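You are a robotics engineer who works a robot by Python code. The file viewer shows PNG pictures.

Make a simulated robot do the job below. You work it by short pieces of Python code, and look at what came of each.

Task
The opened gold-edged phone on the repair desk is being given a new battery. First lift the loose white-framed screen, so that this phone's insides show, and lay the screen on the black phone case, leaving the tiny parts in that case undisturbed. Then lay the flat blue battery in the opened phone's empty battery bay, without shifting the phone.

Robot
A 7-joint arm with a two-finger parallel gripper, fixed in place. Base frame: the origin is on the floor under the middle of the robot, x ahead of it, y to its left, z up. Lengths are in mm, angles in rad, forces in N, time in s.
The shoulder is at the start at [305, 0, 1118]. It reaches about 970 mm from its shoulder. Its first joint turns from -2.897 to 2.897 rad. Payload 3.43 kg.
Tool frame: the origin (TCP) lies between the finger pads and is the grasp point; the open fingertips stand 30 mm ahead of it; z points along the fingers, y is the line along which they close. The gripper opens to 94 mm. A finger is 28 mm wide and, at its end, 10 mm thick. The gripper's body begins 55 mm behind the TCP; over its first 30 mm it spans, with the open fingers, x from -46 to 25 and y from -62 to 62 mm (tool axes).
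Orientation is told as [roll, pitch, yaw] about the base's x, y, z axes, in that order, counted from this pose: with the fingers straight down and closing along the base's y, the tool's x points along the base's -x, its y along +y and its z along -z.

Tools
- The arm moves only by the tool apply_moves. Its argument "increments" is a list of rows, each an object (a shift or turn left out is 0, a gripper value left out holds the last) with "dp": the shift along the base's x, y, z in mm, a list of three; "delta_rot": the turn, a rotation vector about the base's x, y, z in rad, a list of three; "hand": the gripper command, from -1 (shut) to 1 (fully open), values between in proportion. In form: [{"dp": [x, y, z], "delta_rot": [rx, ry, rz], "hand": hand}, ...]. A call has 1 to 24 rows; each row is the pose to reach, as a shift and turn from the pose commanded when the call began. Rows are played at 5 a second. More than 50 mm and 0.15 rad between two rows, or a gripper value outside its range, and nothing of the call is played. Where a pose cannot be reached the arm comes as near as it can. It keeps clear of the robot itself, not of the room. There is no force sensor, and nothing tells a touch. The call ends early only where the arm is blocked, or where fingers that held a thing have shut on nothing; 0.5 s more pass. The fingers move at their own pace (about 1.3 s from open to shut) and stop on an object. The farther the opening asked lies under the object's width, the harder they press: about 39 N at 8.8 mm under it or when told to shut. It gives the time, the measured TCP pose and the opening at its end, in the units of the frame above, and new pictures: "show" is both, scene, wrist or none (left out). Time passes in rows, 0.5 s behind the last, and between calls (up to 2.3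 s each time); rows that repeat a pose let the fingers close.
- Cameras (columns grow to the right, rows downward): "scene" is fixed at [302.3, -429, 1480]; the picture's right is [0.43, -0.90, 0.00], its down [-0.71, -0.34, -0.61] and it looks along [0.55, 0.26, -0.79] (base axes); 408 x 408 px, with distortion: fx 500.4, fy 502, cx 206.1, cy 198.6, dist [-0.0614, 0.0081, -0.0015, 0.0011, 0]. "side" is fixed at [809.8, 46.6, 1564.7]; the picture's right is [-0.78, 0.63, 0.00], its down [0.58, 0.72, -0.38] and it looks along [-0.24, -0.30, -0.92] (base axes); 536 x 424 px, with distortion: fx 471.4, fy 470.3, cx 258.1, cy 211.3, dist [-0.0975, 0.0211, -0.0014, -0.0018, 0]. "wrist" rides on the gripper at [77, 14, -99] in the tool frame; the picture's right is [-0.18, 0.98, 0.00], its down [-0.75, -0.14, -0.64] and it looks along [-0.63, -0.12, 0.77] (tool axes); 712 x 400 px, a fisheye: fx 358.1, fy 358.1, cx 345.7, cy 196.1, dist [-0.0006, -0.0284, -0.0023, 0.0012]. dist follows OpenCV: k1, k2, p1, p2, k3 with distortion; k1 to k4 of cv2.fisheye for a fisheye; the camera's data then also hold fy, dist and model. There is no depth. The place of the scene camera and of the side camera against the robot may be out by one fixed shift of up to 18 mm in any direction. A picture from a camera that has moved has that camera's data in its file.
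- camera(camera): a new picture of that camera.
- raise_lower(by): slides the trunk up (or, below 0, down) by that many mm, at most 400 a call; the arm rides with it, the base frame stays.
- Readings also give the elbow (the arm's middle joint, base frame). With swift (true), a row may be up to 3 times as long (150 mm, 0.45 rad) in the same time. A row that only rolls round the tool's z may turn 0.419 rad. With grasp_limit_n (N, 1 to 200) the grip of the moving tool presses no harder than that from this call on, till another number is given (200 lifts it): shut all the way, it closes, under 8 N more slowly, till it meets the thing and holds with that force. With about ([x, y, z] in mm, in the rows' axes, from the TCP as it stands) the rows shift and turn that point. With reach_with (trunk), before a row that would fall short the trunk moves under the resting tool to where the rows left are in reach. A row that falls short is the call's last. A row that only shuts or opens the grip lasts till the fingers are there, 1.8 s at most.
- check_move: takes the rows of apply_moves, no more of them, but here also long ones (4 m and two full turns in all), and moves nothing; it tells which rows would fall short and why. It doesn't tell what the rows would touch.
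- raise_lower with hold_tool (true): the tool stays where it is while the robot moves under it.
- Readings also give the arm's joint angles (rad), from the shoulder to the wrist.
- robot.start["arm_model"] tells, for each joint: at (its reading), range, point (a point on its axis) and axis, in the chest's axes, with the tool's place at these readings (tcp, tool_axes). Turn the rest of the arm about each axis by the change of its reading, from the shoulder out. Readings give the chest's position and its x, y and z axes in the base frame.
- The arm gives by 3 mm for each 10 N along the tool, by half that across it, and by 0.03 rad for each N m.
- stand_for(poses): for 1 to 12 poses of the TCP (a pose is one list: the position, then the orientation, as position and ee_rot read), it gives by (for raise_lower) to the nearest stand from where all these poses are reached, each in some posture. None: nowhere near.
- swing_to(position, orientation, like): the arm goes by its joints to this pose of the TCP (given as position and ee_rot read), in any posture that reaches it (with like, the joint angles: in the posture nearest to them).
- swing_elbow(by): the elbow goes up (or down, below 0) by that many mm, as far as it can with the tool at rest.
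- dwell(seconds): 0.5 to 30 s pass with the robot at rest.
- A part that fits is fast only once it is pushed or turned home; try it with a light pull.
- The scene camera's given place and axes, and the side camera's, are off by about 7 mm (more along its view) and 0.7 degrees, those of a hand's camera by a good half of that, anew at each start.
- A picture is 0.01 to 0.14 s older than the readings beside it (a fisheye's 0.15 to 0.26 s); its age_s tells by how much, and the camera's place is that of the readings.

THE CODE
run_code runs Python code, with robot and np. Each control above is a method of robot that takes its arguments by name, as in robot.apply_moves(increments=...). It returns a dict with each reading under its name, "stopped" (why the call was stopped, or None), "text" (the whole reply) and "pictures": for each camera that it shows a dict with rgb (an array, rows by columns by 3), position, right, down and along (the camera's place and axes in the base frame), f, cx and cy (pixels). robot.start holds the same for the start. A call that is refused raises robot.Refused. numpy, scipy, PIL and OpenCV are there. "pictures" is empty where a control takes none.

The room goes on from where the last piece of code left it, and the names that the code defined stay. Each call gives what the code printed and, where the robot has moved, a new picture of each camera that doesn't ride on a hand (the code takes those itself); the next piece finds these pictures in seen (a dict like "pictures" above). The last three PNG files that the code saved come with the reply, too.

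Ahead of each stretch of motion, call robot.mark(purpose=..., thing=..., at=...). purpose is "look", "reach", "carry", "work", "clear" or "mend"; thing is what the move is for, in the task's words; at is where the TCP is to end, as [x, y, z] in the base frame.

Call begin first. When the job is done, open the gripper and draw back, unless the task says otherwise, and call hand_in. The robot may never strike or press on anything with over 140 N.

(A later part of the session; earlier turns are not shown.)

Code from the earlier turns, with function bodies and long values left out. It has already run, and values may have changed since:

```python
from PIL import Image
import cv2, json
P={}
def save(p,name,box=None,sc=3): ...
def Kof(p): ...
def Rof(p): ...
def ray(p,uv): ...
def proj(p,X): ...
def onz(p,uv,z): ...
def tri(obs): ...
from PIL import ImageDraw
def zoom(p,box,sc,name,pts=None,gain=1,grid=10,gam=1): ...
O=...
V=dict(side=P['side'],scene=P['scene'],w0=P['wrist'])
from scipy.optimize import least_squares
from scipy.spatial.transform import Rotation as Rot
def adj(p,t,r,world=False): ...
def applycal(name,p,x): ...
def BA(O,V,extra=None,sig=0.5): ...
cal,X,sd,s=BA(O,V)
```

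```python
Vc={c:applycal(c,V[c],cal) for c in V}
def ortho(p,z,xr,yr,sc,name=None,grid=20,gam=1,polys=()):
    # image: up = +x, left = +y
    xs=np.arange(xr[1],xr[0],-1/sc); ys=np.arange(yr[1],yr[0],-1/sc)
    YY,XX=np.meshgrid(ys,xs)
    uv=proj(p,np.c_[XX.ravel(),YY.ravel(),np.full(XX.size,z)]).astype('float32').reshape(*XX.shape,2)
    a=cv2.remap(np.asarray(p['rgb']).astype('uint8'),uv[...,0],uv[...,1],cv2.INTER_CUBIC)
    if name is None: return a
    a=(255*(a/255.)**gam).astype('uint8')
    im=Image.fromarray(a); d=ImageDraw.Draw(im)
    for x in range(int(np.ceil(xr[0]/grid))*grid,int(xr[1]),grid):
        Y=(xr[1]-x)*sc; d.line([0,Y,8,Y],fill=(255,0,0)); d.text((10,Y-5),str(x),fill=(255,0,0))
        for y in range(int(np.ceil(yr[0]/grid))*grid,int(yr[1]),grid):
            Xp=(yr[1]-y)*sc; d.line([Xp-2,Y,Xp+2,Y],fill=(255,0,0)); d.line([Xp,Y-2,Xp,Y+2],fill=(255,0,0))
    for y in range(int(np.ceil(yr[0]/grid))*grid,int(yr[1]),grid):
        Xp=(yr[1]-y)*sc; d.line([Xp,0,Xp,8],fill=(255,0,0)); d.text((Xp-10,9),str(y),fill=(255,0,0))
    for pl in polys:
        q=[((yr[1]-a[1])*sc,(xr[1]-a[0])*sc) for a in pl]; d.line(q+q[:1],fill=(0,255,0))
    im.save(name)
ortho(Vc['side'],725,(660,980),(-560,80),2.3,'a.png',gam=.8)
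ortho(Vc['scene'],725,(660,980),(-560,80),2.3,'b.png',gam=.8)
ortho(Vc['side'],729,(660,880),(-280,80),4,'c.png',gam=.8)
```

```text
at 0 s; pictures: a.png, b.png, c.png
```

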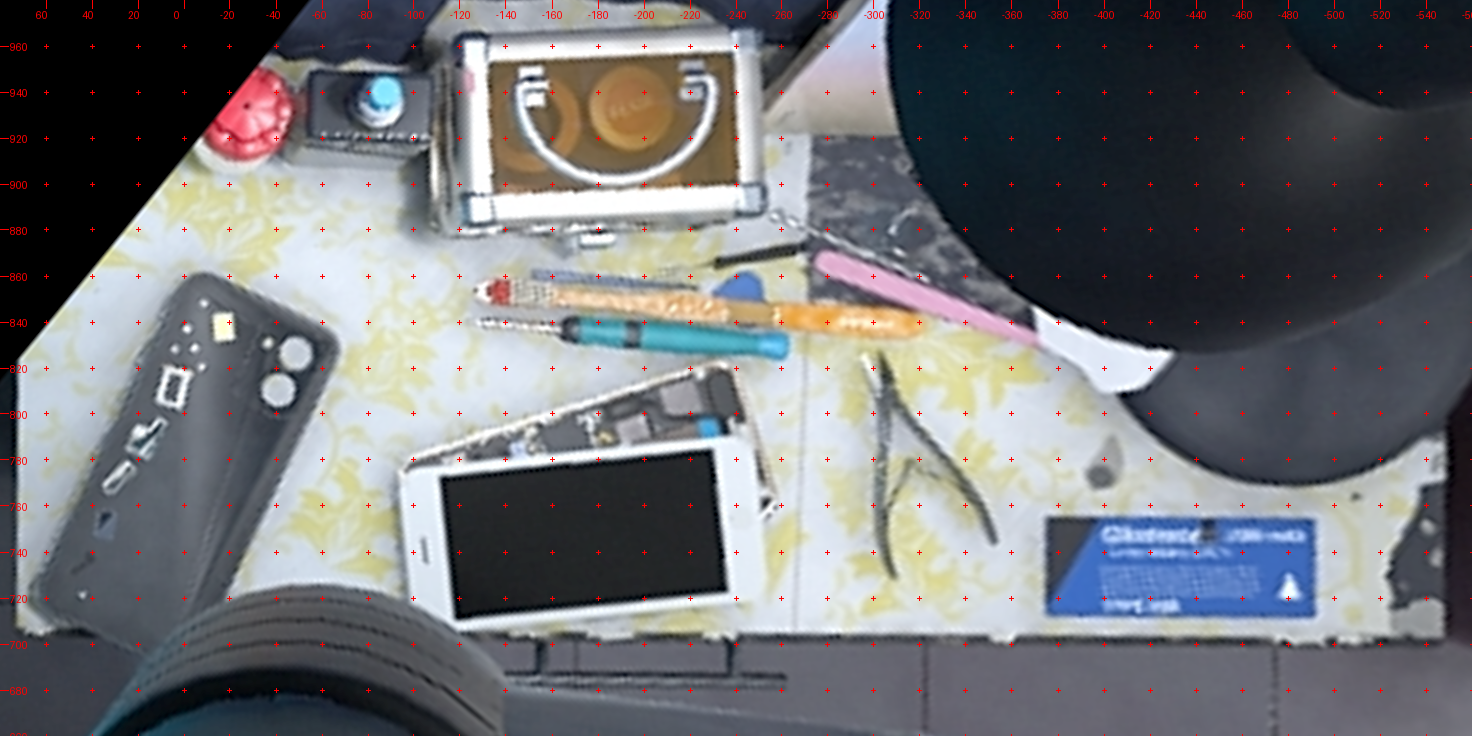

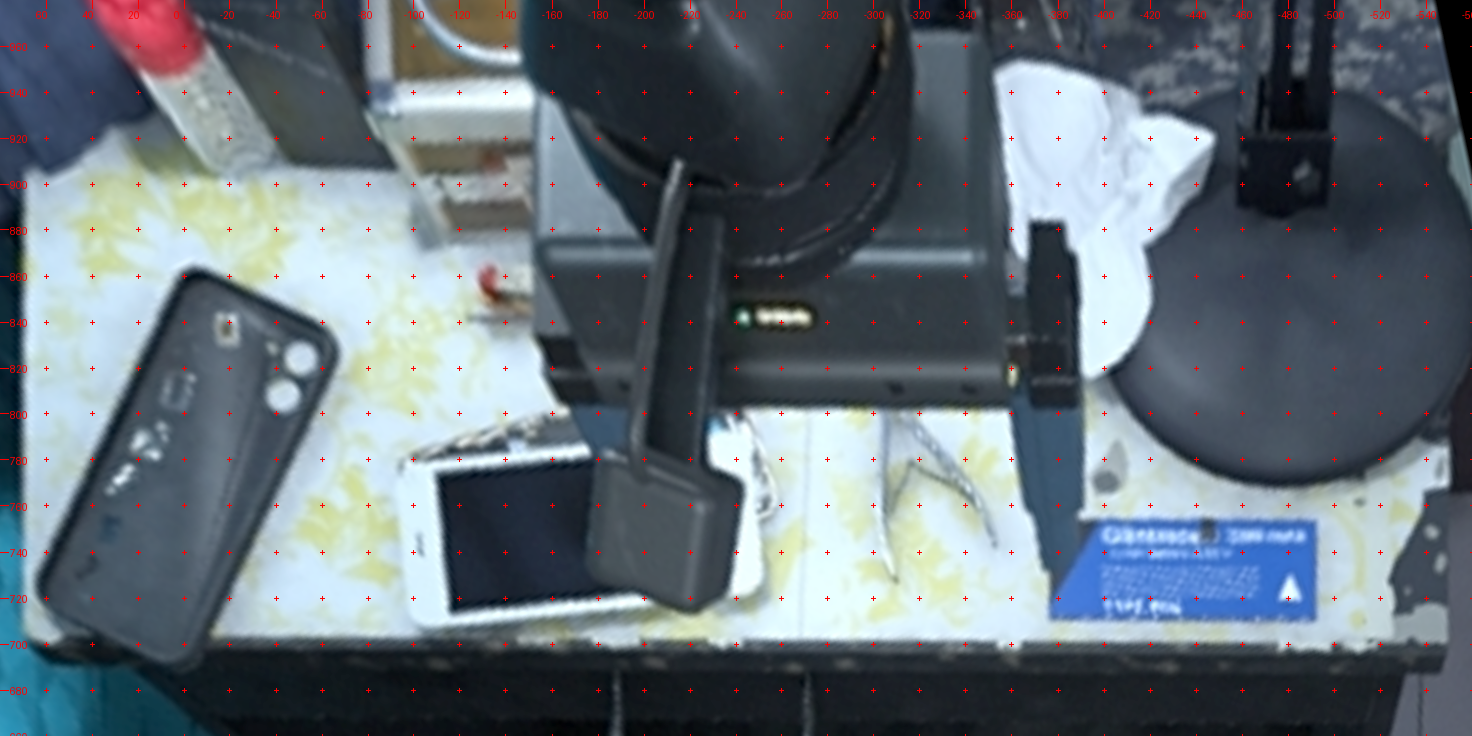

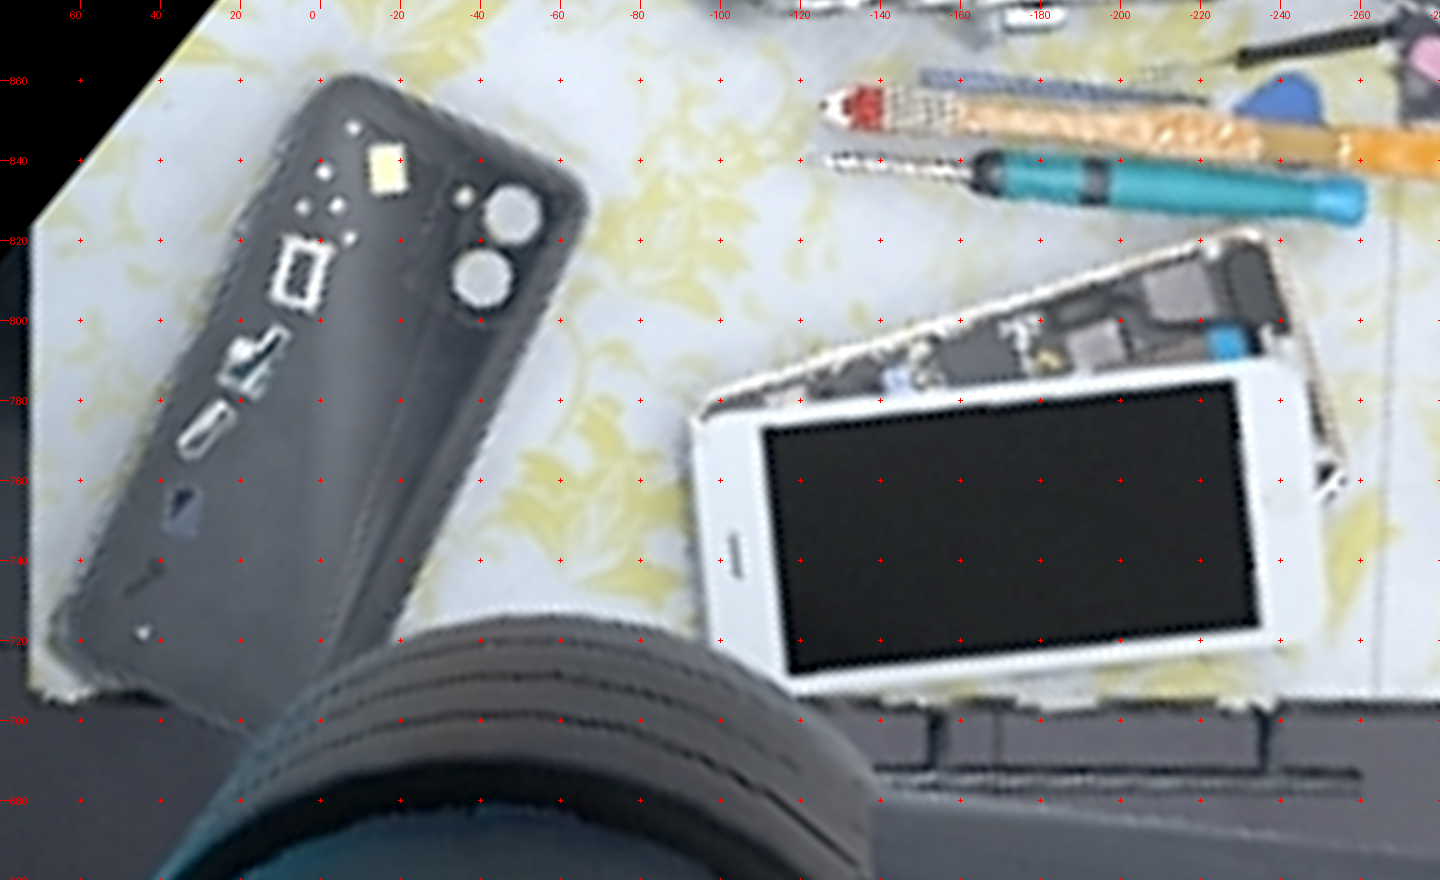

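```python
zoom(P['scene'],(0,0,408,408),3,'a.png',gam=.55,grid=20)
zoom(P['side'],(0,0,536,424),3,'b.png',gam=.55,grid=20)
zoom(P['wrist'],(0,0,712,400),2,'c.png',gam=.55,grid=20)
```

```text
at 0 s; pictures: a.png, b.png, c.png
```

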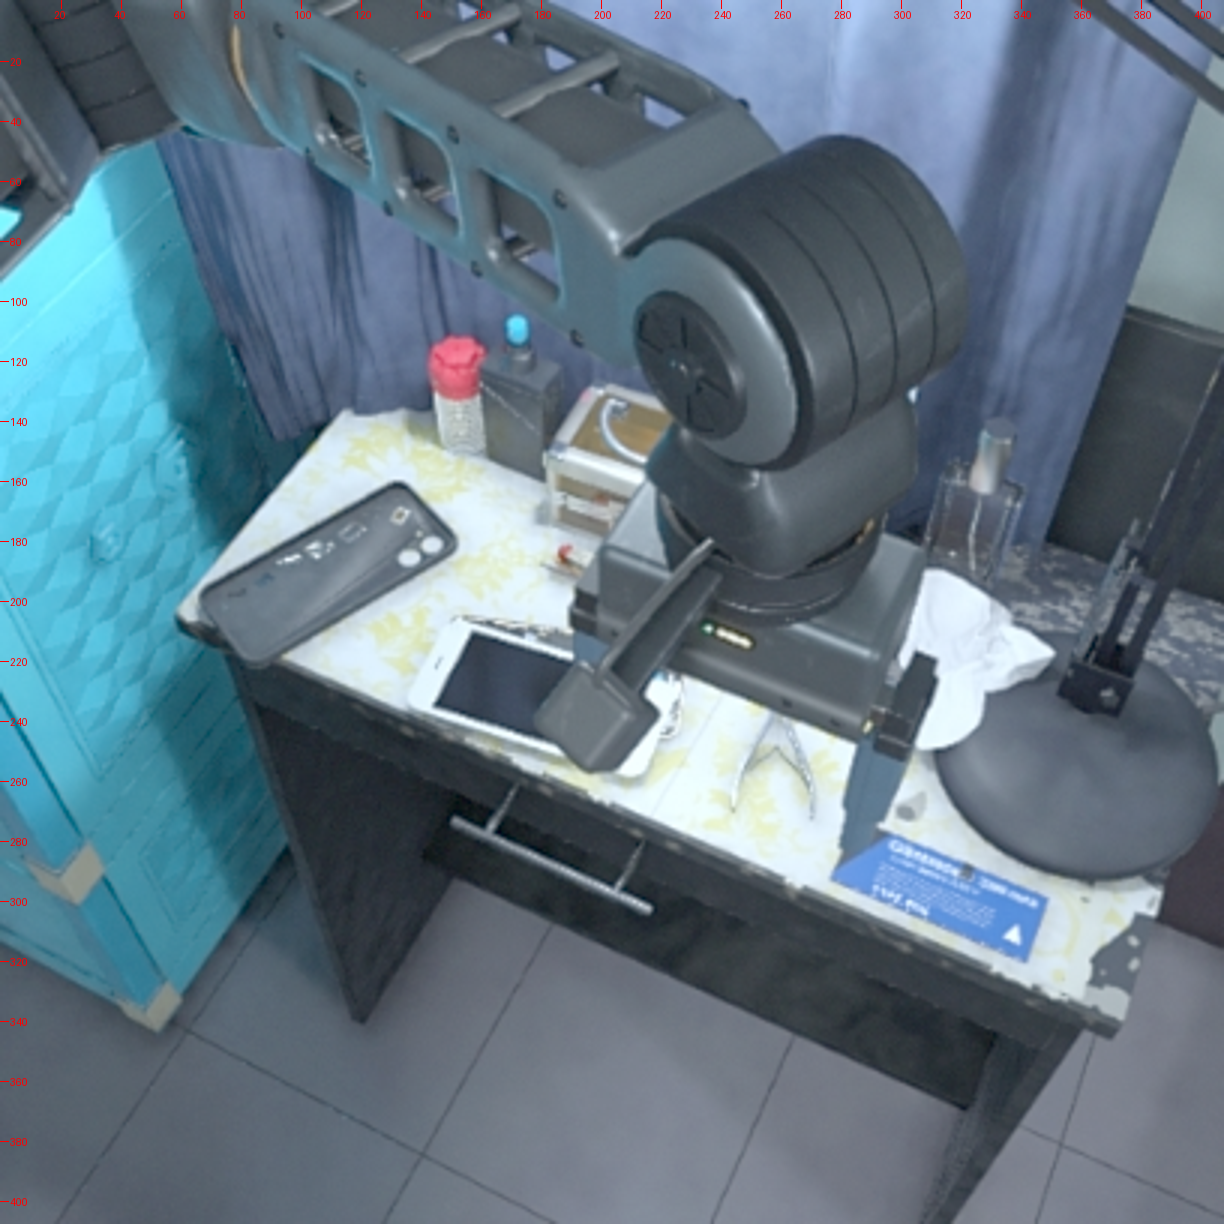

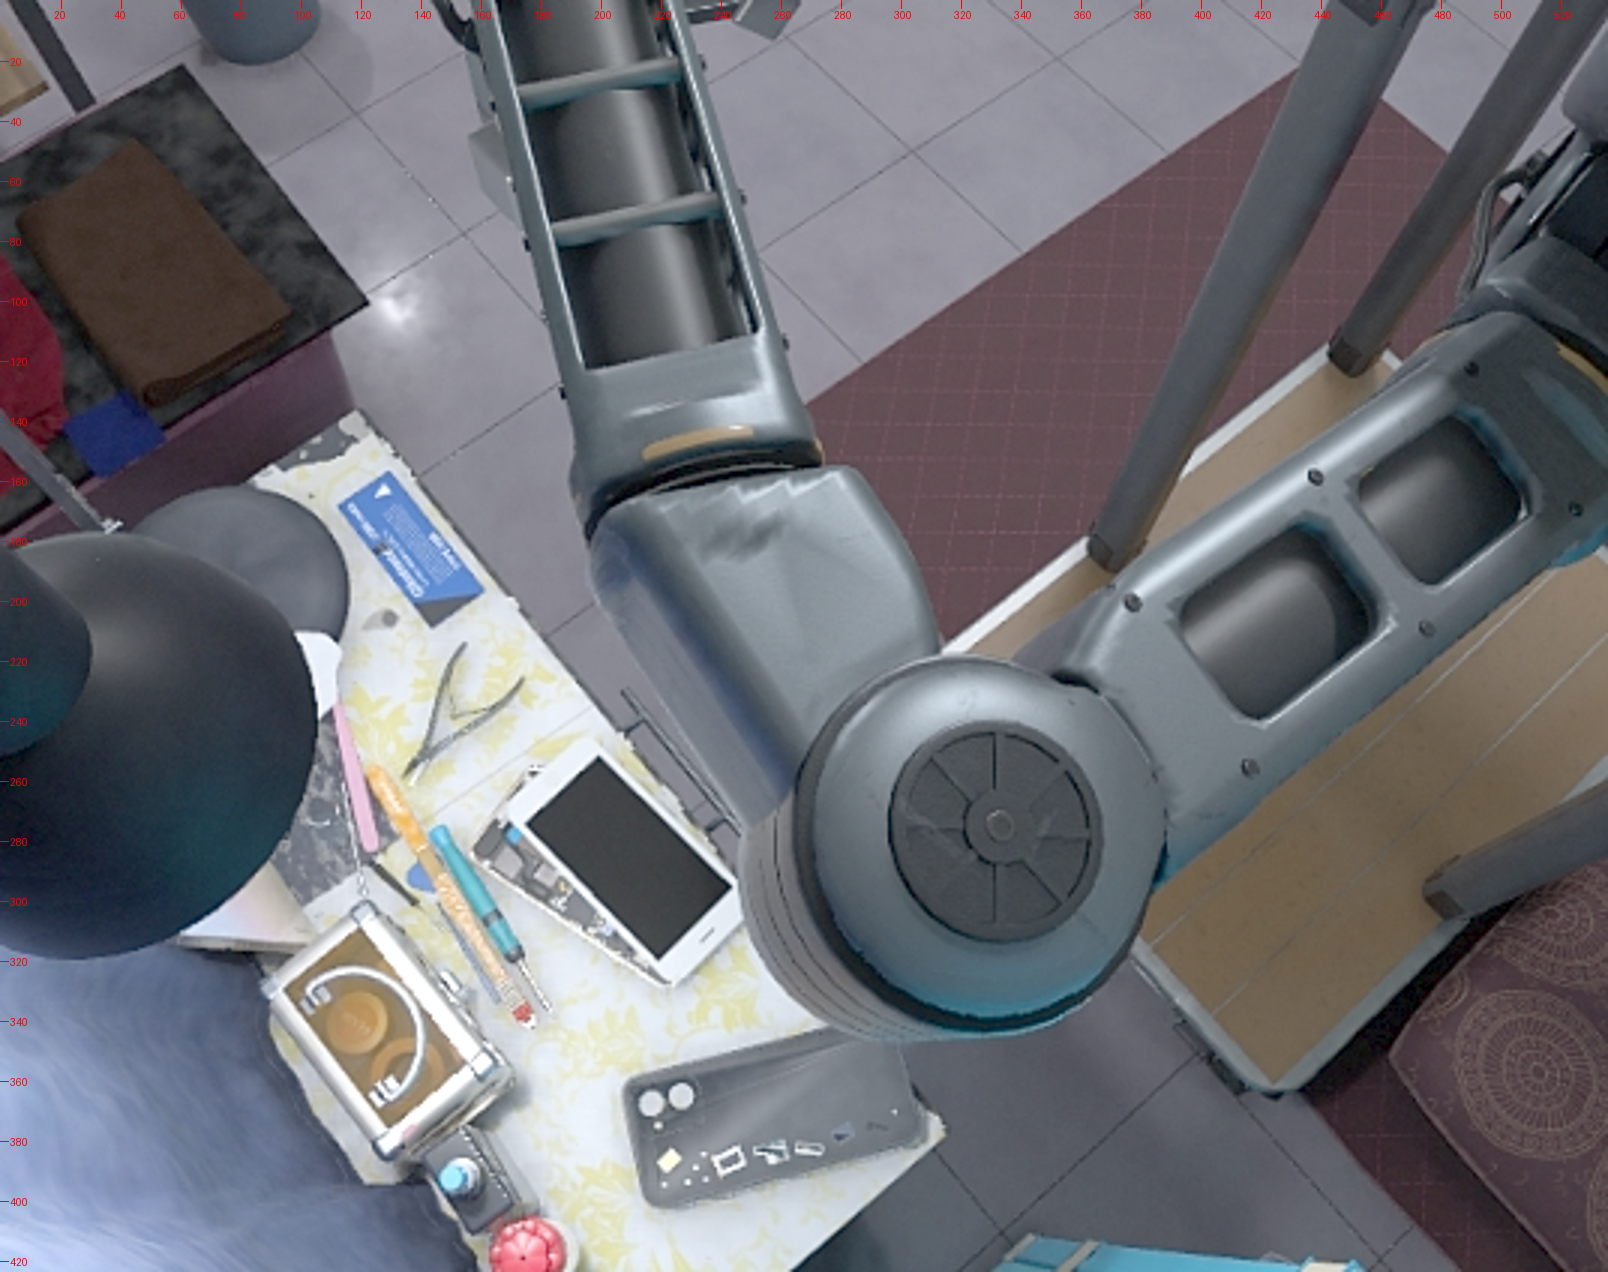

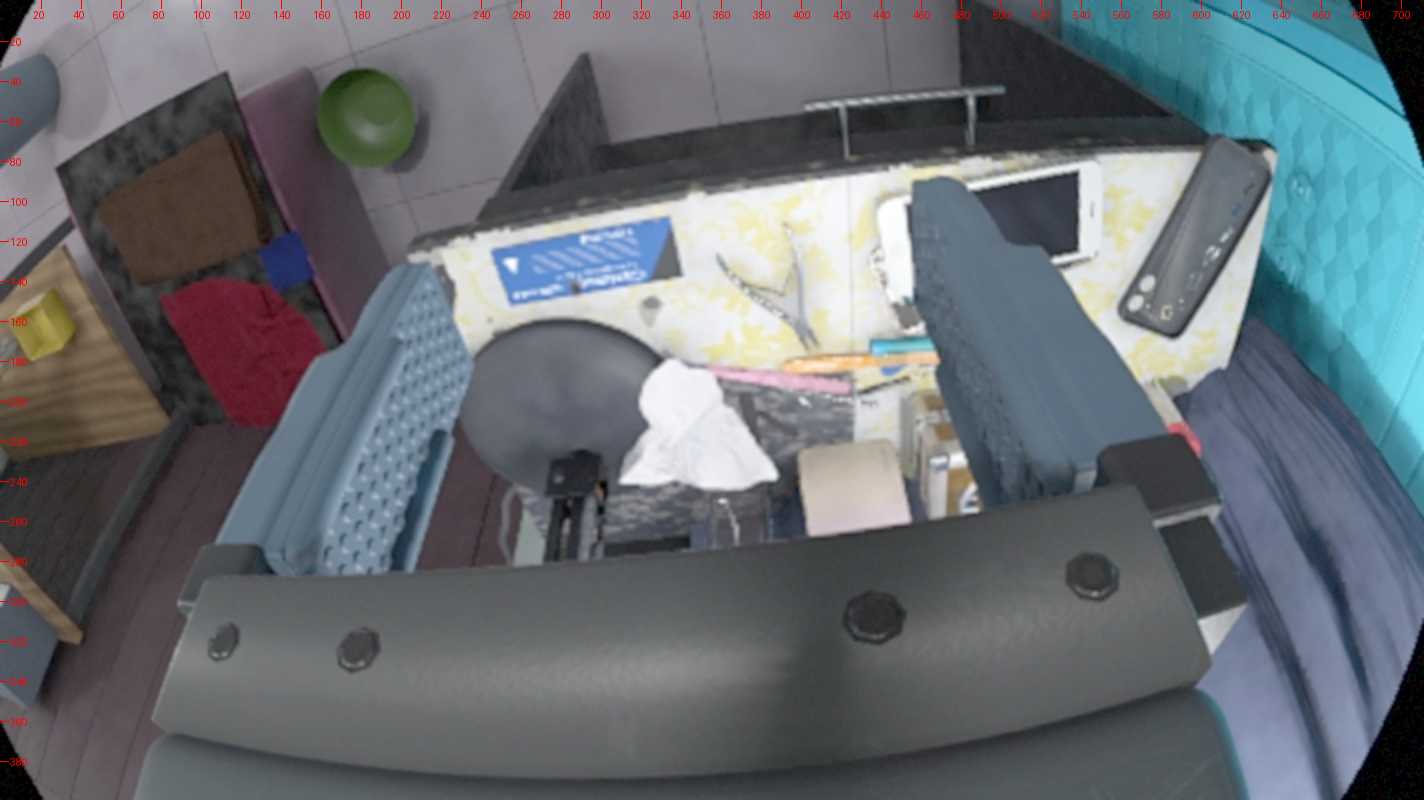

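```python
print('cab floor',onz(Vc['scene'],[(52,343),(95,283),(0,312)],0))
print('cab side',onz(Vc['side'],[(343,412),(463,421)],0))
print('desk foot',onz(Vc['scene'],[(120,340)],0))
for z in (1100,1200,1300): print(z,onz(Vc['side'],[(105,240),(80,190),(40,178),(85,290),(30,319)],z).round(0).tolist())
p0=np.array(robot.start['position'])
for yaw in (96,-84):
    rows=[dict(dp=list(np.array([748,-173,850])-p0),delta_rot=[0,0,np.radians(yaw)]),
      dict(dp=list(np.array([748,-173,757])-p0),delta_rot=[0,0,np.radians(yaw)]),
      dict(dp=list(np.array([777,0,765])-p0),delta_rot=[0,0,np.radians(yaw+30)]),
      dict(dp=list(np.array([733,-434,751])-p0),delta_rot=[0,0,np.radians(yaw-6)]),
      dict(dp=list(np.array([760,-175,757])-p0),delta_rot=[0,0,np.radians(yaw+12)])]
    r=robot.check_move(increments=rows); print(yaw,r)
print(robot.stand_for(poses=[[748,-173,757,0,0,1.67],[777,0,765,0,0,2.2],[733,-434,751,0,0,1.57]]))
```

```text
cab floor [[626.198 241.035   0.   ]
 [862.243 236.183   0.   ]
 [635.045 455.075   0.   ]]
cab side [[621.946 234.915   0.   ]
 [351.443 506.013   0.   ]]
desk foot [729.43   56.531   0.   ]
1100 [[831.0, -187.0, 1100.0], [821.0, -255.0, 1100.0], [849.0, -298.0, 1100.0], [877.0, -154.0, 1100.0], [938.0, -164.0, 1100.0]]
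1200 [[827.0, -139.0, 1200.0], [819.0, -192.0, 1200.0], [841.0, -226.0, 1200.0], [863.0, -113.0, 1200.0], [910.0, -121.0, 1200.0]]
1300 [[822.0, -90.0, 1300.0], [816.0, -129.0, 1300.0], [832.0, -154.0, 1300.0], [848.0, -71.0, 1300.0], [883.0, -77.0, 1300.0]]
96 {'stopped': None, 'text': 'every row is in reach', 'every row is in reach': '', 'pictures': {}}
-84 {'stopped': None, 'text': 'would fall short: row 1, 2, 3, 4, 5 (row 1: joint 7 at its end (1 is at the shoulder); short by 18.0 mm and 0.105 rad; another posture of the arm reaches the last pose; with reach_with the robot looks for a place from which the rows are in reach)', 'would fall short': 'row 1, 2, 3, 4, 5 (row 1: joint 7 at its end (1 is at the shoulder); short by 18.0 mm and 0.105 rad; another posture of the arm reaches the last pose; with reach_with the robot looks for a place from which the rows are in reach)', 'pictures': {}}
{'stopped': None, 'text': 'by: -100.0', 'by': -100.0, 'pictures': {}}
at 0 s; pictures: scene, side
```

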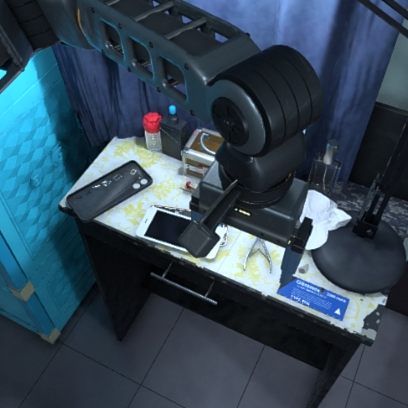

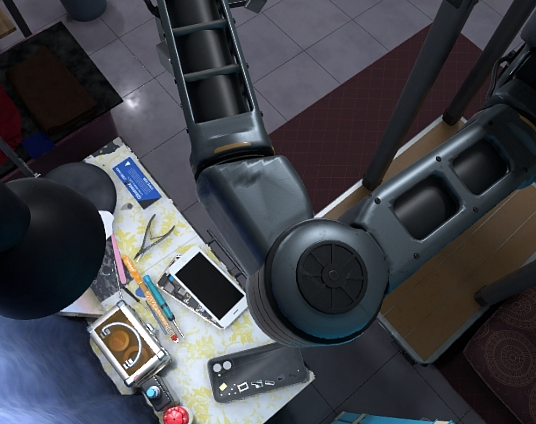

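```python
AM=robot.start['arm_model']; CH=np.array(robot.start['chest position']); CA=np.array(robot.start['chest axes']).T
def fk(q,ch=CH,ca=CA):
    R=np.eye(3);t=np.zeros(3);pts=[];axs=[]
    for i in range(7):
        p=np.array(AM['point'][i]);a=np.array(AM['axis'][i]);a/=np.linalg.norm(a)
        pts.append(ch+ca@(R@p+t));axs.append(ca@R@a)
        Ri=Rot.from_rotvec(a*(q[i]-AM['at'][i])).as_matrix()
        t=t+R@(p-Ri@p);R=R@Ri
    return ch+ca@(R@np.array(AM['tcp'])+t),ca@R@np.array(AM['tool_axes']).T,np.array(pts),np.array(axs)
R0=np.diag([-1.,1,-1])
def Rtool(rpy): return Rot.from_euler('xyz',rpy).as_matrix()@R0
def sim(q,pos,yaw,n=60):
    q=np.array(q,float);p,R,_,_=fk(q);Rt=Rtool([0,0,yaw]);rv=Rot.from_matrix(Rt@R.T).as_rotvec()
    for k in range(1,n+1):
        pk=p+(np.array(pos)-p)*k/n;Rk=Rot.from_rotvec(rv*k/n).as_matrix()@R
        for _ in range(2):
            a,B,pts,axs=fk(q);J=np.r_[np.cross(axs,a-pts).T/1000,axs.T]
            q+=np.linalg.pinv(J)@np.r_[(pk-a)/1000,Rot.from_matrix(Rk@B.T).as_rotvec()]
    return q
def cabdist(pts):
    ch=[pts[1],pts[3],pts[4],pts[5]];m=1e9
    for a,b in zip(ch,ch[1:]):
        for s_ in np.linspace(0,1,20):
            p=a+(b-a)*s_; m=min(m,np.hypot(max(622-p[0],0),max(235-p[1],0)))
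    return m
q=robot.start['joint angles']
for pos,yaw in [((748,-173,850),96),((748,-173,757),96),((777,0,765),128),((733,-434,751),90),((760,-175,757),108)]:
    q=sim(q,pos,np.radians(yaw));pts=fk(q)[2];print(pos,q.round(2),pts[3].round(0),pts[4].round(0),round(cabdist(pts)))
zoom(P['wrist'],(150,110,270,230),9,'a.png',gam=.6)
zoom(P['wrist'],(430,70,550,190),9,'b.png',gam=.6)
Rt=Rtool(robot.start['ee_rot'])
for sy in(-1,1):
    for x in (14,10,0,-10,-14):
        print(sy,x,[proj(P['wrist'],p0+Rt@np.array([x,sy*y,30])).round(1) for y in (47,57)])
```

```text
(748, -173, 850) [-0.55  1.46  1.65  1.99  1.7   1.54  0.02] [ 666.  176. 1072.] [ 718.   68. 1063.] 59
(748, -173, 757) [-0.55  1.35  1.8   1.92  1.86  1.44  0.04] [ 658.  170. 1020.] [712.  65. 994.] 65
(777, 0, 765) [-0.92  1.37  1.8   1.94  1.85  1.44 -0.15] [ 572.  290. 1027.] [ 660.  210. 1002.] 0
(733, -434, 751) [0.11 1.31 1.67 1.41 1.81 1.44 0.02] [ 687.  -82. 1012.] [ 727. -193.  988.] 297
(760, -175, 757) [-0.54  1.33  1.78  1.88  1.86  1.46 -0.13] [ 659.  166. 1014.] [716.  62. 990.] 69
-1 14 [array([233.3, 133.5]), array([212.8, 138.1])]
-1 10 [array([236.4, 141.3]), array([216.1, 145.7])]
-1 0 [array([244.1, 160.1]), array([224.2, 163.9])]
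-1 -10 [array([251.4, 177.8]), array([232. , 181.1])]
-1 -14 [array([254.3, 184.5]), array([235.1, 187.7])]
1 14 [array([458.4,  96.4]), array([481.8,  93.9])]
1 10 [array([458.7, 105.2]), array([481.7, 102.6])]
1 0 [array([459.1, 126.4]), array([481.4, 123.7])]
1 -10 [array([459.2, 146.3]), array([480.8, 143.5])]
1 -14 [array([459.2, 153.9]), array([480.5, 151.1])]
at 0 s; pictures: a.png, b.png
```

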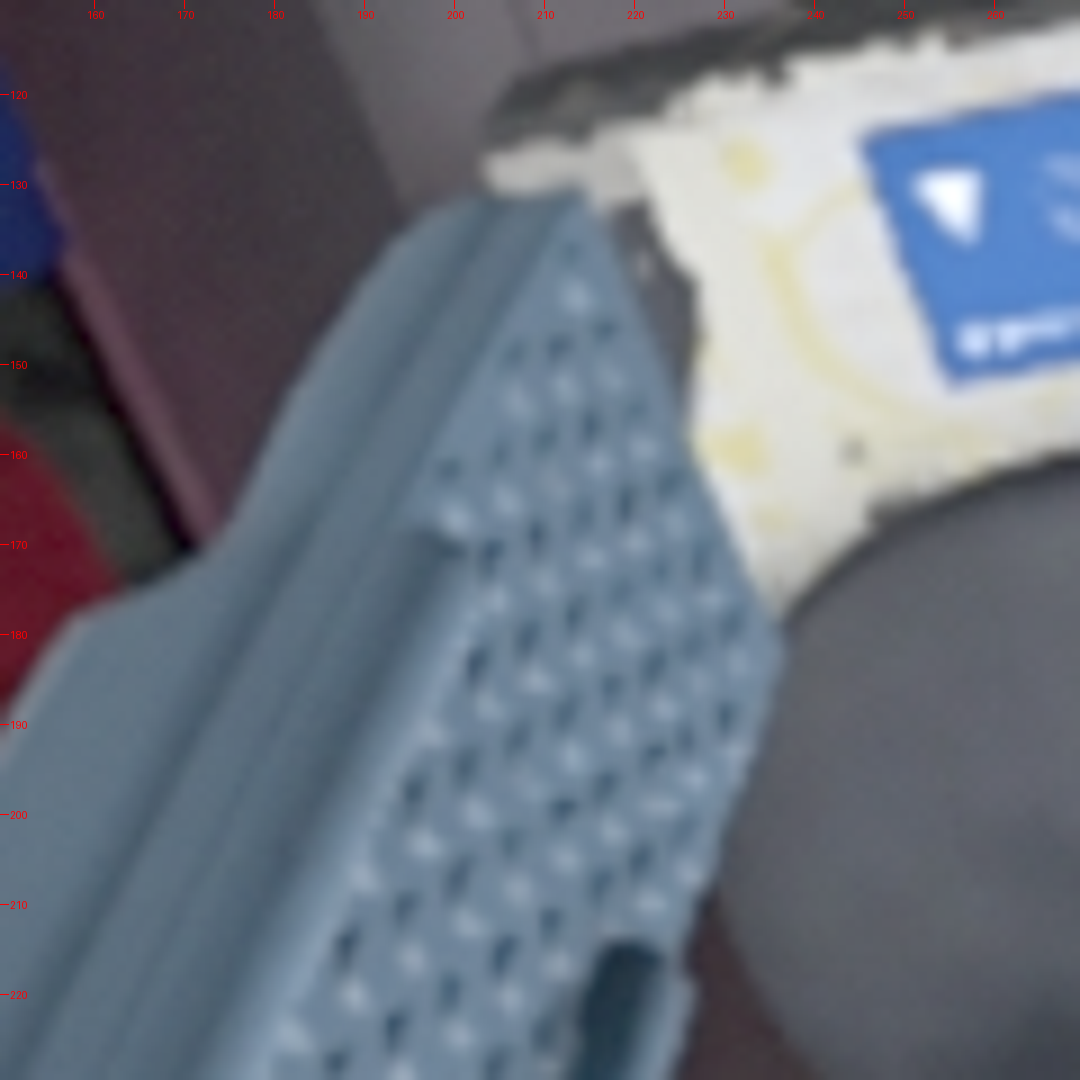

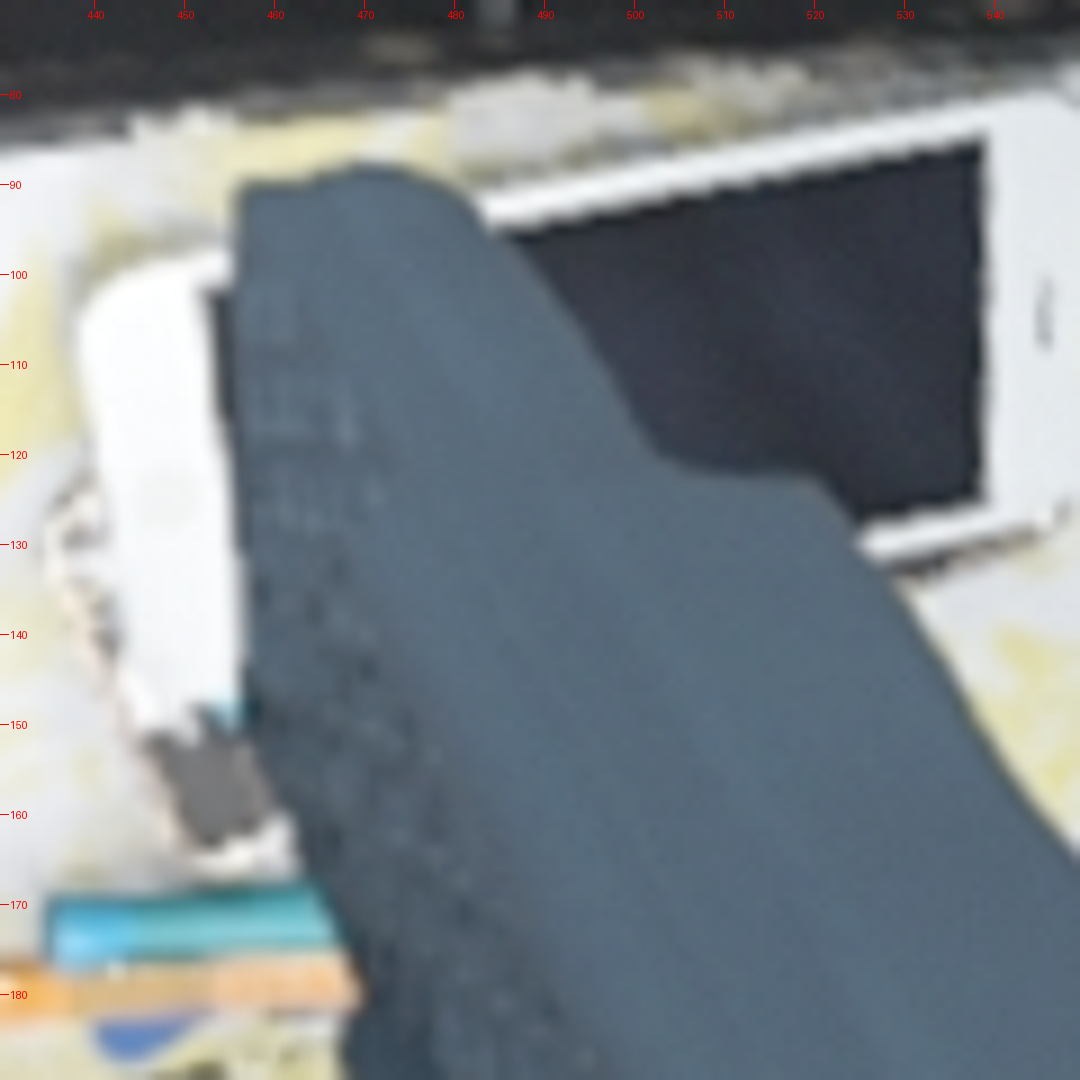

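```python
def toolcam(p,pos,rpy):
    Rt=Rtool(rpy);q=dict(p);q['position']=Rt.T@(np.array(p['position'])-pos)
    for k in('right','down','along'): q[k]=Rt.T@np.array(p[k])
    return q
TC=toolcam(P['wrist'],p0,robot.start['ee_rot']);print(TC['position'],Rof(TC))
print(onz(TC,[(214,130.3),(236.7,181),(456,90),(456.7,148)],30))
def onx(p,uv,x):
    d=np.atleast_2d(ray(p,uv));o=p['position'];return o+d*((x-o[0])/d[:,0])[:,None]
print(onx(TC,[(214,130.3),(196,162),(456,90)],14))
zoom(P['wrist'],(80,110,270,320),6,'a.png',gam=.6)
zoom(P['wrist'],(440,70,640,290),6,'b.png',gam=.5)
def ik(pos,yaw,j3,ch,q0):
    Rt=Rtool([0,0,yaw])
    def f(q):
        a,B,_,_=fk(q,ch);return np.r_[(a-pos)/1000,Rot.from_matrix(Rt@B.T).as_rotvec(),q[2]-j3]
    return least_squares(f,q0).x
ch2=CH+[0,0,150]
for j3 in (0.1,0.3,0.45):
  q=[0.2,2,.3,2,.3,.3,1]
  print('j3',j3)
  for pos,yaw in [((715,-235,880),75),((748,-173,757),96),((777,0,800),128),((777,0,765),128),((733,-434,751),90),((760,-175,757),108)]:
    q=ik(np.array(pos),np.radians(yaw),j3,ch2,q);pts=fk(q,ch2)[2];print(pos,q.round(2),pts[3].round(0),pts[4].round(0),round(cabdist(pts)))
```

```text
[ 76.811  13.123 -98.023] [[-0.183  0.983  0.   ]
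 [-0.753 -0.14  -0.642]
 [-0.631 -0.118  0.766]]
[[ 17.513 -54.971  30.   ]
 [-10.391 -54.705  30.   ]
 [ 16.922  46.086  30.   ]
 [-10.706  45.839  30.   ]]
[[ 14.    -59.005  37.584]
 [ 14.    -58.864  12.38 ]
 [ 14.     47.694  36.247]]
j3 0.1
(715, -235, 880) [ 0.59  1.88  0.1   4.79  2.9   0.4  -4.78] [ 612. -209. 1428.] [ 625. -204. 1308.] 373
(748, -173, 757) [ 0.44  1.58  0.1   5.01  2.83  0.33 -4.95] [ 667. -174. 1312.] [ 671. -162. 1192.] 349
(777, 0, 800) [ 0.07  1.69  0.1   4.92  2.84  0.34 -5.14] [ 699.  -31. 1354.] [ 699.  -19. 1234.] 235
(777, 0, 765) [ 0.07  1.61  0.1   4.98  2.82  0.32 -5.13] [ 705.  -31. 1321.] [ 703.  -19. 1201.] 235
(733, -434, 751) [ 0.83  1.43  0.1   5.57  2.99  0.72 -5.44] [ 575. -301. 1250.] [ 614. -327. 1139.] 393
(760, -175, 757) [ 0.43  1.58  0.1   5.05  2.85  0.36 -5.19] [ 669. -172. 1310.] [ 676. -162. 1189.] 348
j3 0.3
(715, -235, 880) [ 0.72  1.86  0.3   4.79  2.47  0.47 -4.47] [ 580. -257. 1417.] [ 605. -233. 1301.] 389
(748, -173, 757) [ 0.57  1.56  0.3   5.01  2.31  0.41 -4.6 ] [ 639. -227. 1300.] [ 653. -194. 1185.] 373
(777, 0, 800) [ 0.2   1.66  0.3   4.92  2.34  0.42 -4.79] [ 692.  -91. 1342.] [ 695.  -55. 1227.] 235
(777, 0, 765) [ 0.2   1.58  0.3   4.98  2.3   0.41 -4.77] [ 697.  -91. 1308.] [ 698.  -55. 1193.] 235
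(733, -434, 751) [ 0.9   1.42  0.3   5.57  2.7   0.74 -5.32] [ 546. -324. 1243.] [ 598. -340. 1135.] 395
(760, -175, 757) [ 0.56  1.55  0.3   5.05  2.36  0.43 -4.86] [ 641. -223. 1298.] [ 659. -192. 1182.] 371
j3 0.45
(715, -235, 880) [0.15 0.35 0.45 1.9  2.95 2.21 1.14] [472. -43. 902.] [ 565. -111.  940.] 316
(748, -173, 757) [-0.    0.24  0.45  1.68  3.03  1.9   0.99] [434. -17. 885.] [543. -68. 884.] 308
(777, 0, 800) [-0.37  0.26  0.45  1.78  3.02  2.01  0.79] [439.  34. 888.] [559.  25. 901.] 216
(777, 0, 765) [-0.38  0.23  0.45  1.71  3.03  1.92  0.81] [429.  31. 884.] [550.  23. 887.] 218
(733, -434, 751) [0.54 0.6  0.45 1.13 2.89 1.68 0.62] [ 516. -148.  956.] [ 592. -238.  930.] 374
(760, -175, 757) [0.   0.27 0.45 1.64 3.02 1.88 0.78] [445. -18. 889.] [555. -69. 887.] 304
at 0 s; pictures: a.png, b.png
```

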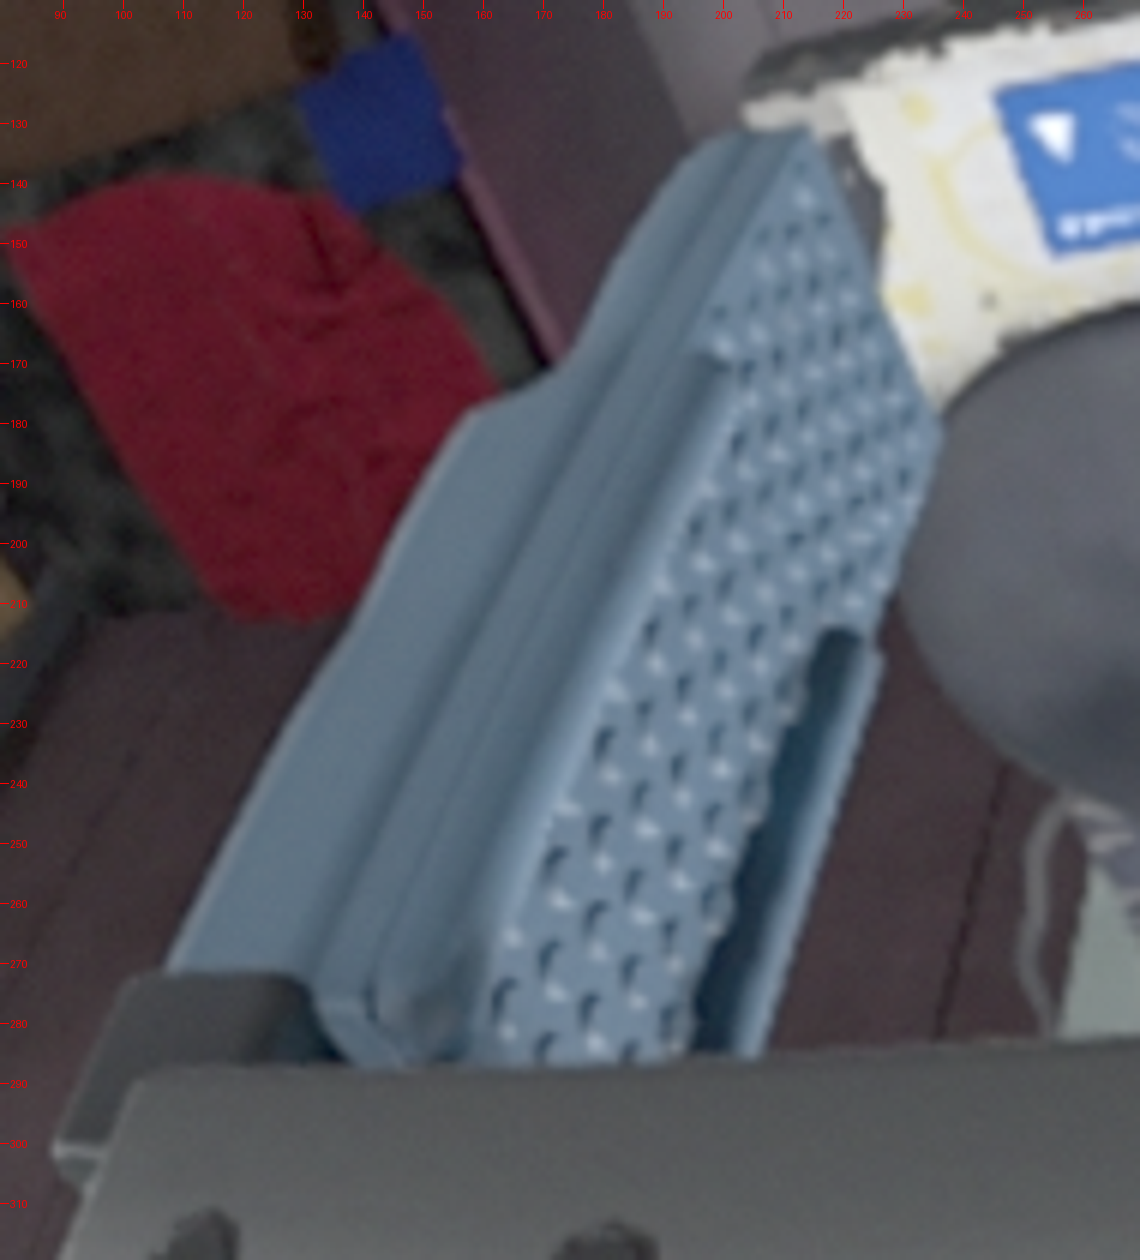

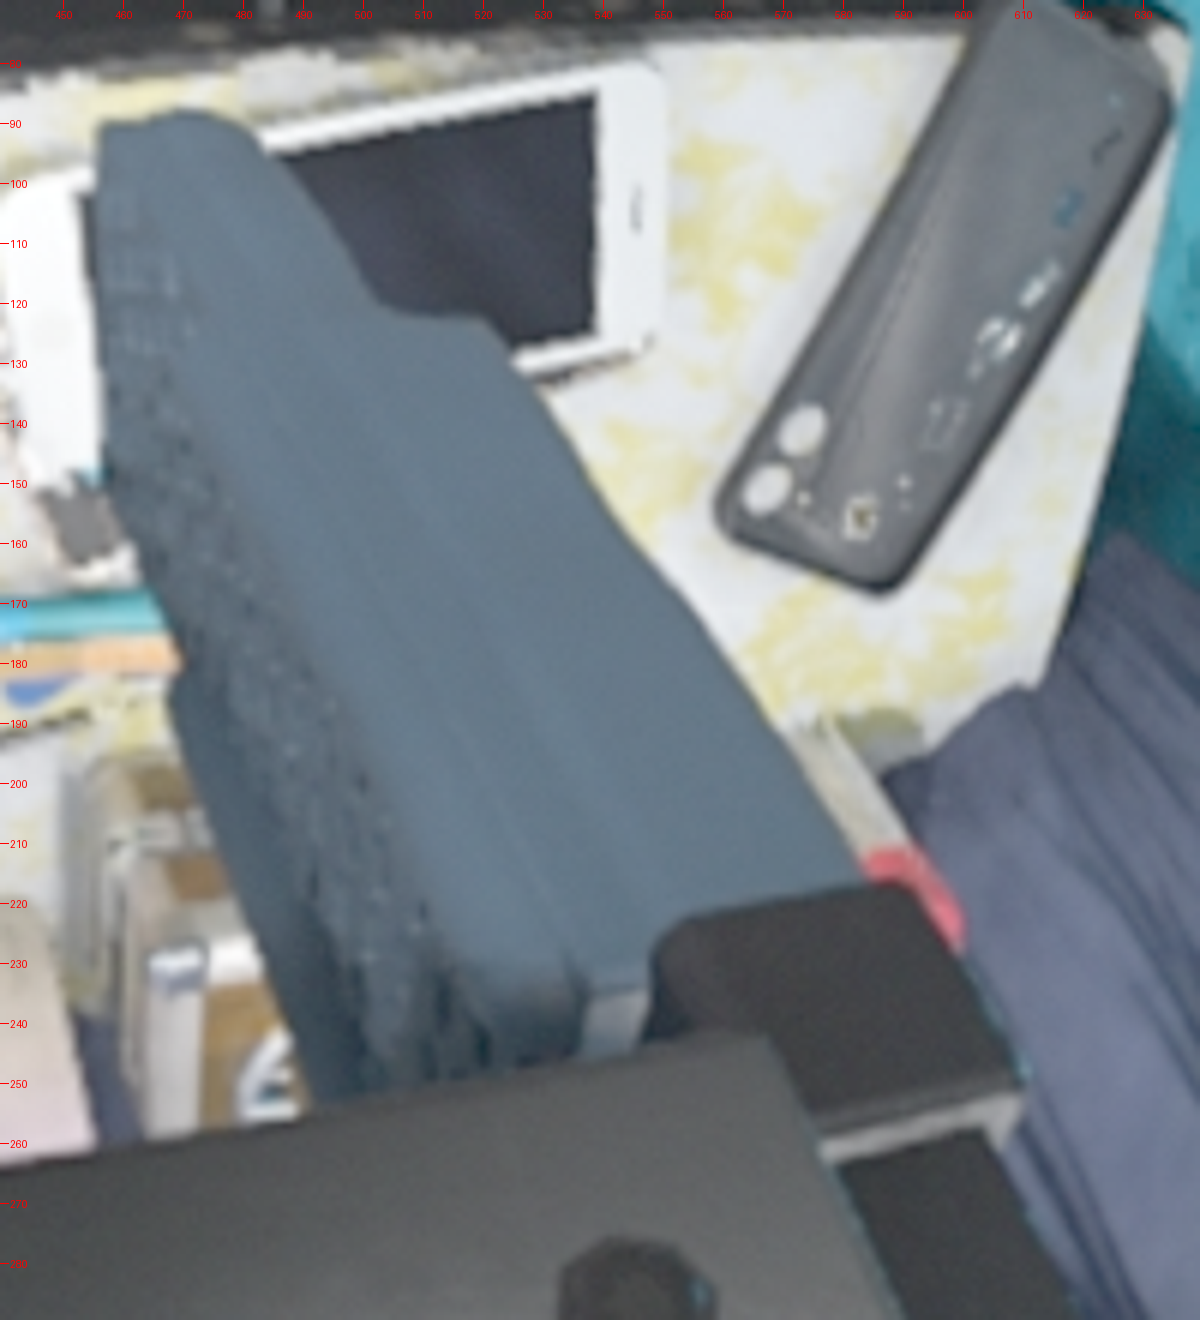

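```python
rng=np.array(AM['range'])
def marg(q): return np.minimum(q-rng[:,0],rng[:,1]-q)
for up in (0,120,240):
  ch2=CH+[0,0,up];print('up',up)
  for pos,yaw in [((777,0,790),128)]:
    for seq in ([1.8,2.1,2.3,2.5],[1.5,1.2,1.0,0.8,0.6]):
      q=np.array([-0.92,1.37,1.8,1.94,1.85,1.44,-0.15])
      for j3 in seq:
        q=ik(np.array(pos),np.radians(yaw),j3,ch2,q);pts=fk(q,ch2)[2];print(' ',q.round(2),pts[3].round(0),pts[4].round(0),round(cabdist(pts)),marg(q).min().round(2),marg(q).argmin()+1)
    q=np.array([0.92,1.37,-1.8,1.94,-1.85,1.44,2.5])
    for j3 in (-1.4,-1.8,-2.2):
        q=ik(np.array(pos),np.radians(yaw),j3,ch2,q);pts=fk(q,ch2)[2];print(' R',q.round(2),pts[3].round(0),pts[4].round(0),round(cabdist(pts)),marg(q).min().round(2),marg(q).argmin()+1)
```

```text
up 0
  [-0.91  1.45  1.8   1.97  1.77  1.41 -0.18] [ 578.  292. 1061.] [ 665.  212. 1034.] 0 0.6 6
  [-0.78  1.79  2.1   1.97  1.56  1.   -0.22] [ 611.  255. 1187.] [ 688.  184. 1126.] 0 0.37 2
  [-0.65  1.96  2.3   1.97  1.41  0.77 -0.19] [ 627.  209. 1246.] [ 700.  151. 1169.] 26 0.21 2
  [-0.51  2.08  2.5   1.97  1.24  0.59 -0.12] [ 637.  158. 1286.] [ 707.  115. 1197.] 77 0.07 3
  [-0.95  1.06  1.5   1.97  2.02  1.82 -0.04] [543. 263. 924.] [639. 191. 936.] 25 0.19 6
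  [-0.86  0.76  1.2   1.97  2.3   2.11  0.17] [520. 194. 835.] [622. 140. 871.] 84 -0.1 6
  [-0.75  0.63  1.    1.97  2.48  2.22  0.32] [512. 149. 804.] [616. 108. 848.] 121 -0.21 6
  [-0.62  0.54  0.8   1.97  2.63  2.29  0.45] [507. 110. 785.] [613.  80. 835.] 152 -0.28 6
  [-0.48  0.48  0.6   1.97  2.78  2.33  0.58] [504.  78. 775.] [611.  56. 827.] 177 -0.33 6
 R [ 0.93  0.95 -1.4   1.97 -2.12  1.93  1.79] [ 534. -242.  888.] [ 632. -175.  910.] 235 0.08 6
 R [ 0.91  1.45 -1.8   1.97 -1.77  1.41  1.99] [ 579. -292. 1061.] [ 665. -212. 1034.] 235 0.6 6
 R [ 0.72  1.88 -2.2   1.97 -1.48  0.88  2.02] [ 620. -233. 1219.] [ 695. -169. 1149.] 235 0.28 2
up 120
  [-0.95  1.09  1.8   1.81  2.09  1.49 -0.03] [ 540.  266. 1045.] [ 634.  195. 1016.] 25 0.52 6
  [-0.81  1.44  2.1   1.81  1.85  1.1  -0.2 ] [ 604.  263. 1167.] [ 680.  193. 1106.] 0 0.47 3
  [-0.67  1.63  2.3   1.81  1.71  0.85 -0.26] [ 638.  229. 1235.] [ 706.  168. 1155.] 6 0.27 3
  [-0.53  1.76  2.5   1.81  1.58  0.63 -0.29] [ 664.  181. 1284.] [ 725.  133. 1192.] 54 0.07 3
  [-0.99  0.74  1.5   1.81  2.38  1.8   0.21] [488. 207. 942.] [596. 152. 941.] 86 0.21 6
  [-0.9   0.5   1.2   1.81  2.64  1.96  0.44] [462. 137. 891.] [576. 101. 903.] 142 0.05 6
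  [-0.78  0.4   1.    1.81  2.77  2.01  0.56] [454. 101. 875.] [570.  74. 891.] 169 -0.0 6
  [-0.64  0.34  0.8   1.81  2.87  2.04  0.66] [449.  73. 867.] [567.  54. 885.] 189 -0.03 6
  [-0.49  0.3   0.6   1.81  2.95  2.06  0.73] [447.  51. 862.] [565.  37. 882.] 204 -0.09 5
 R [ 0.97  0.65 -1.4   1.81 -2.47  1.87  1.52] [ 477. -183.  920.] [ 587. -134.  924.] 235 0.14 6
 R [ 0.95  1.09 -1.8   1.81 -2.09  1.49  1.85] [ 541. -266. 1045.] [ 634. -196. 1016.] 235 0.52 6
 R [ 0.74  1.54 -2.2   1.81 -1.78  0.97  2.05] [ 622. -249. 1203.] [ 694. -183. 1132.] 235 0.37 3
up 240
  [-0.96  0.84  1.8   1.56  2.31  1.39  0.15] [ 506.  219. 1083.] [ 604.  165. 1038.] 70 0.55 5
  [-0.81  1.15  2.1   1.56  2.04  1.09 -0.08] [ 578.  237. 1177.] [ 658.  179. 1108.] 24 0.47 3
  [-0.68  1.33  2.3   1.56  1.88  0.87 -0.19] [ 623.  218. 1236.] [ 692.  164. 1153.] 17 0.27 3
  [-0.53  1.46  2.5   1.56  1.74  0.65 -0.27] [ 660.  179. 1284.] [ 720.  135. 1189.] 56 0.07 3
  [-0.99  0.56  1.5   1.56  2.59  1.6   0.39] [ 455.  158. 1017.] [566. 120. 988.] 128 0.28 5
  [-0.9   0.37  1.2   1.56  2.8   1.69  0.58] [432. 101. 987.] [548.  76. 965.] 174 0.07 5
  [-0.78  0.3   1.    1.56  2.89  1.72  0.67] [426.  74. 979.] [543.  56. 959.] 193 -0.03 5
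  [-0.65  0.25  0.8   1.56  2.96  1.74  0.74] [422.  53. 974.] [541.  40. 955.] 206 -0.1 5
  [-0.49  0.22  0.6   1.56  3.02  1.74  0.79] [420.  37. 972.] [539.  28. 953.] 215 -0.15 5
 R [ 0.97  0.48 -1.4   1.56 -2.67  1.64  1.35] [ 445. -138. 1004.] [ 558. -104.  978.] 235 0.2 5
 R [ 0.95  0.84 -1.8   1.56 -2.31  1.39  1.67] [ 506. -219. 1084.] [ 604. -165. 1038.] 235 0.55 5
 R [ 0.74  1.25 -2.2   1.56 -1.96  0.98  1.95] [ 602. -231. 1208.] [ 676. -174. 1131.] 235 0.37 3
at 0 s; pictures: none, as the robot has not moved
```

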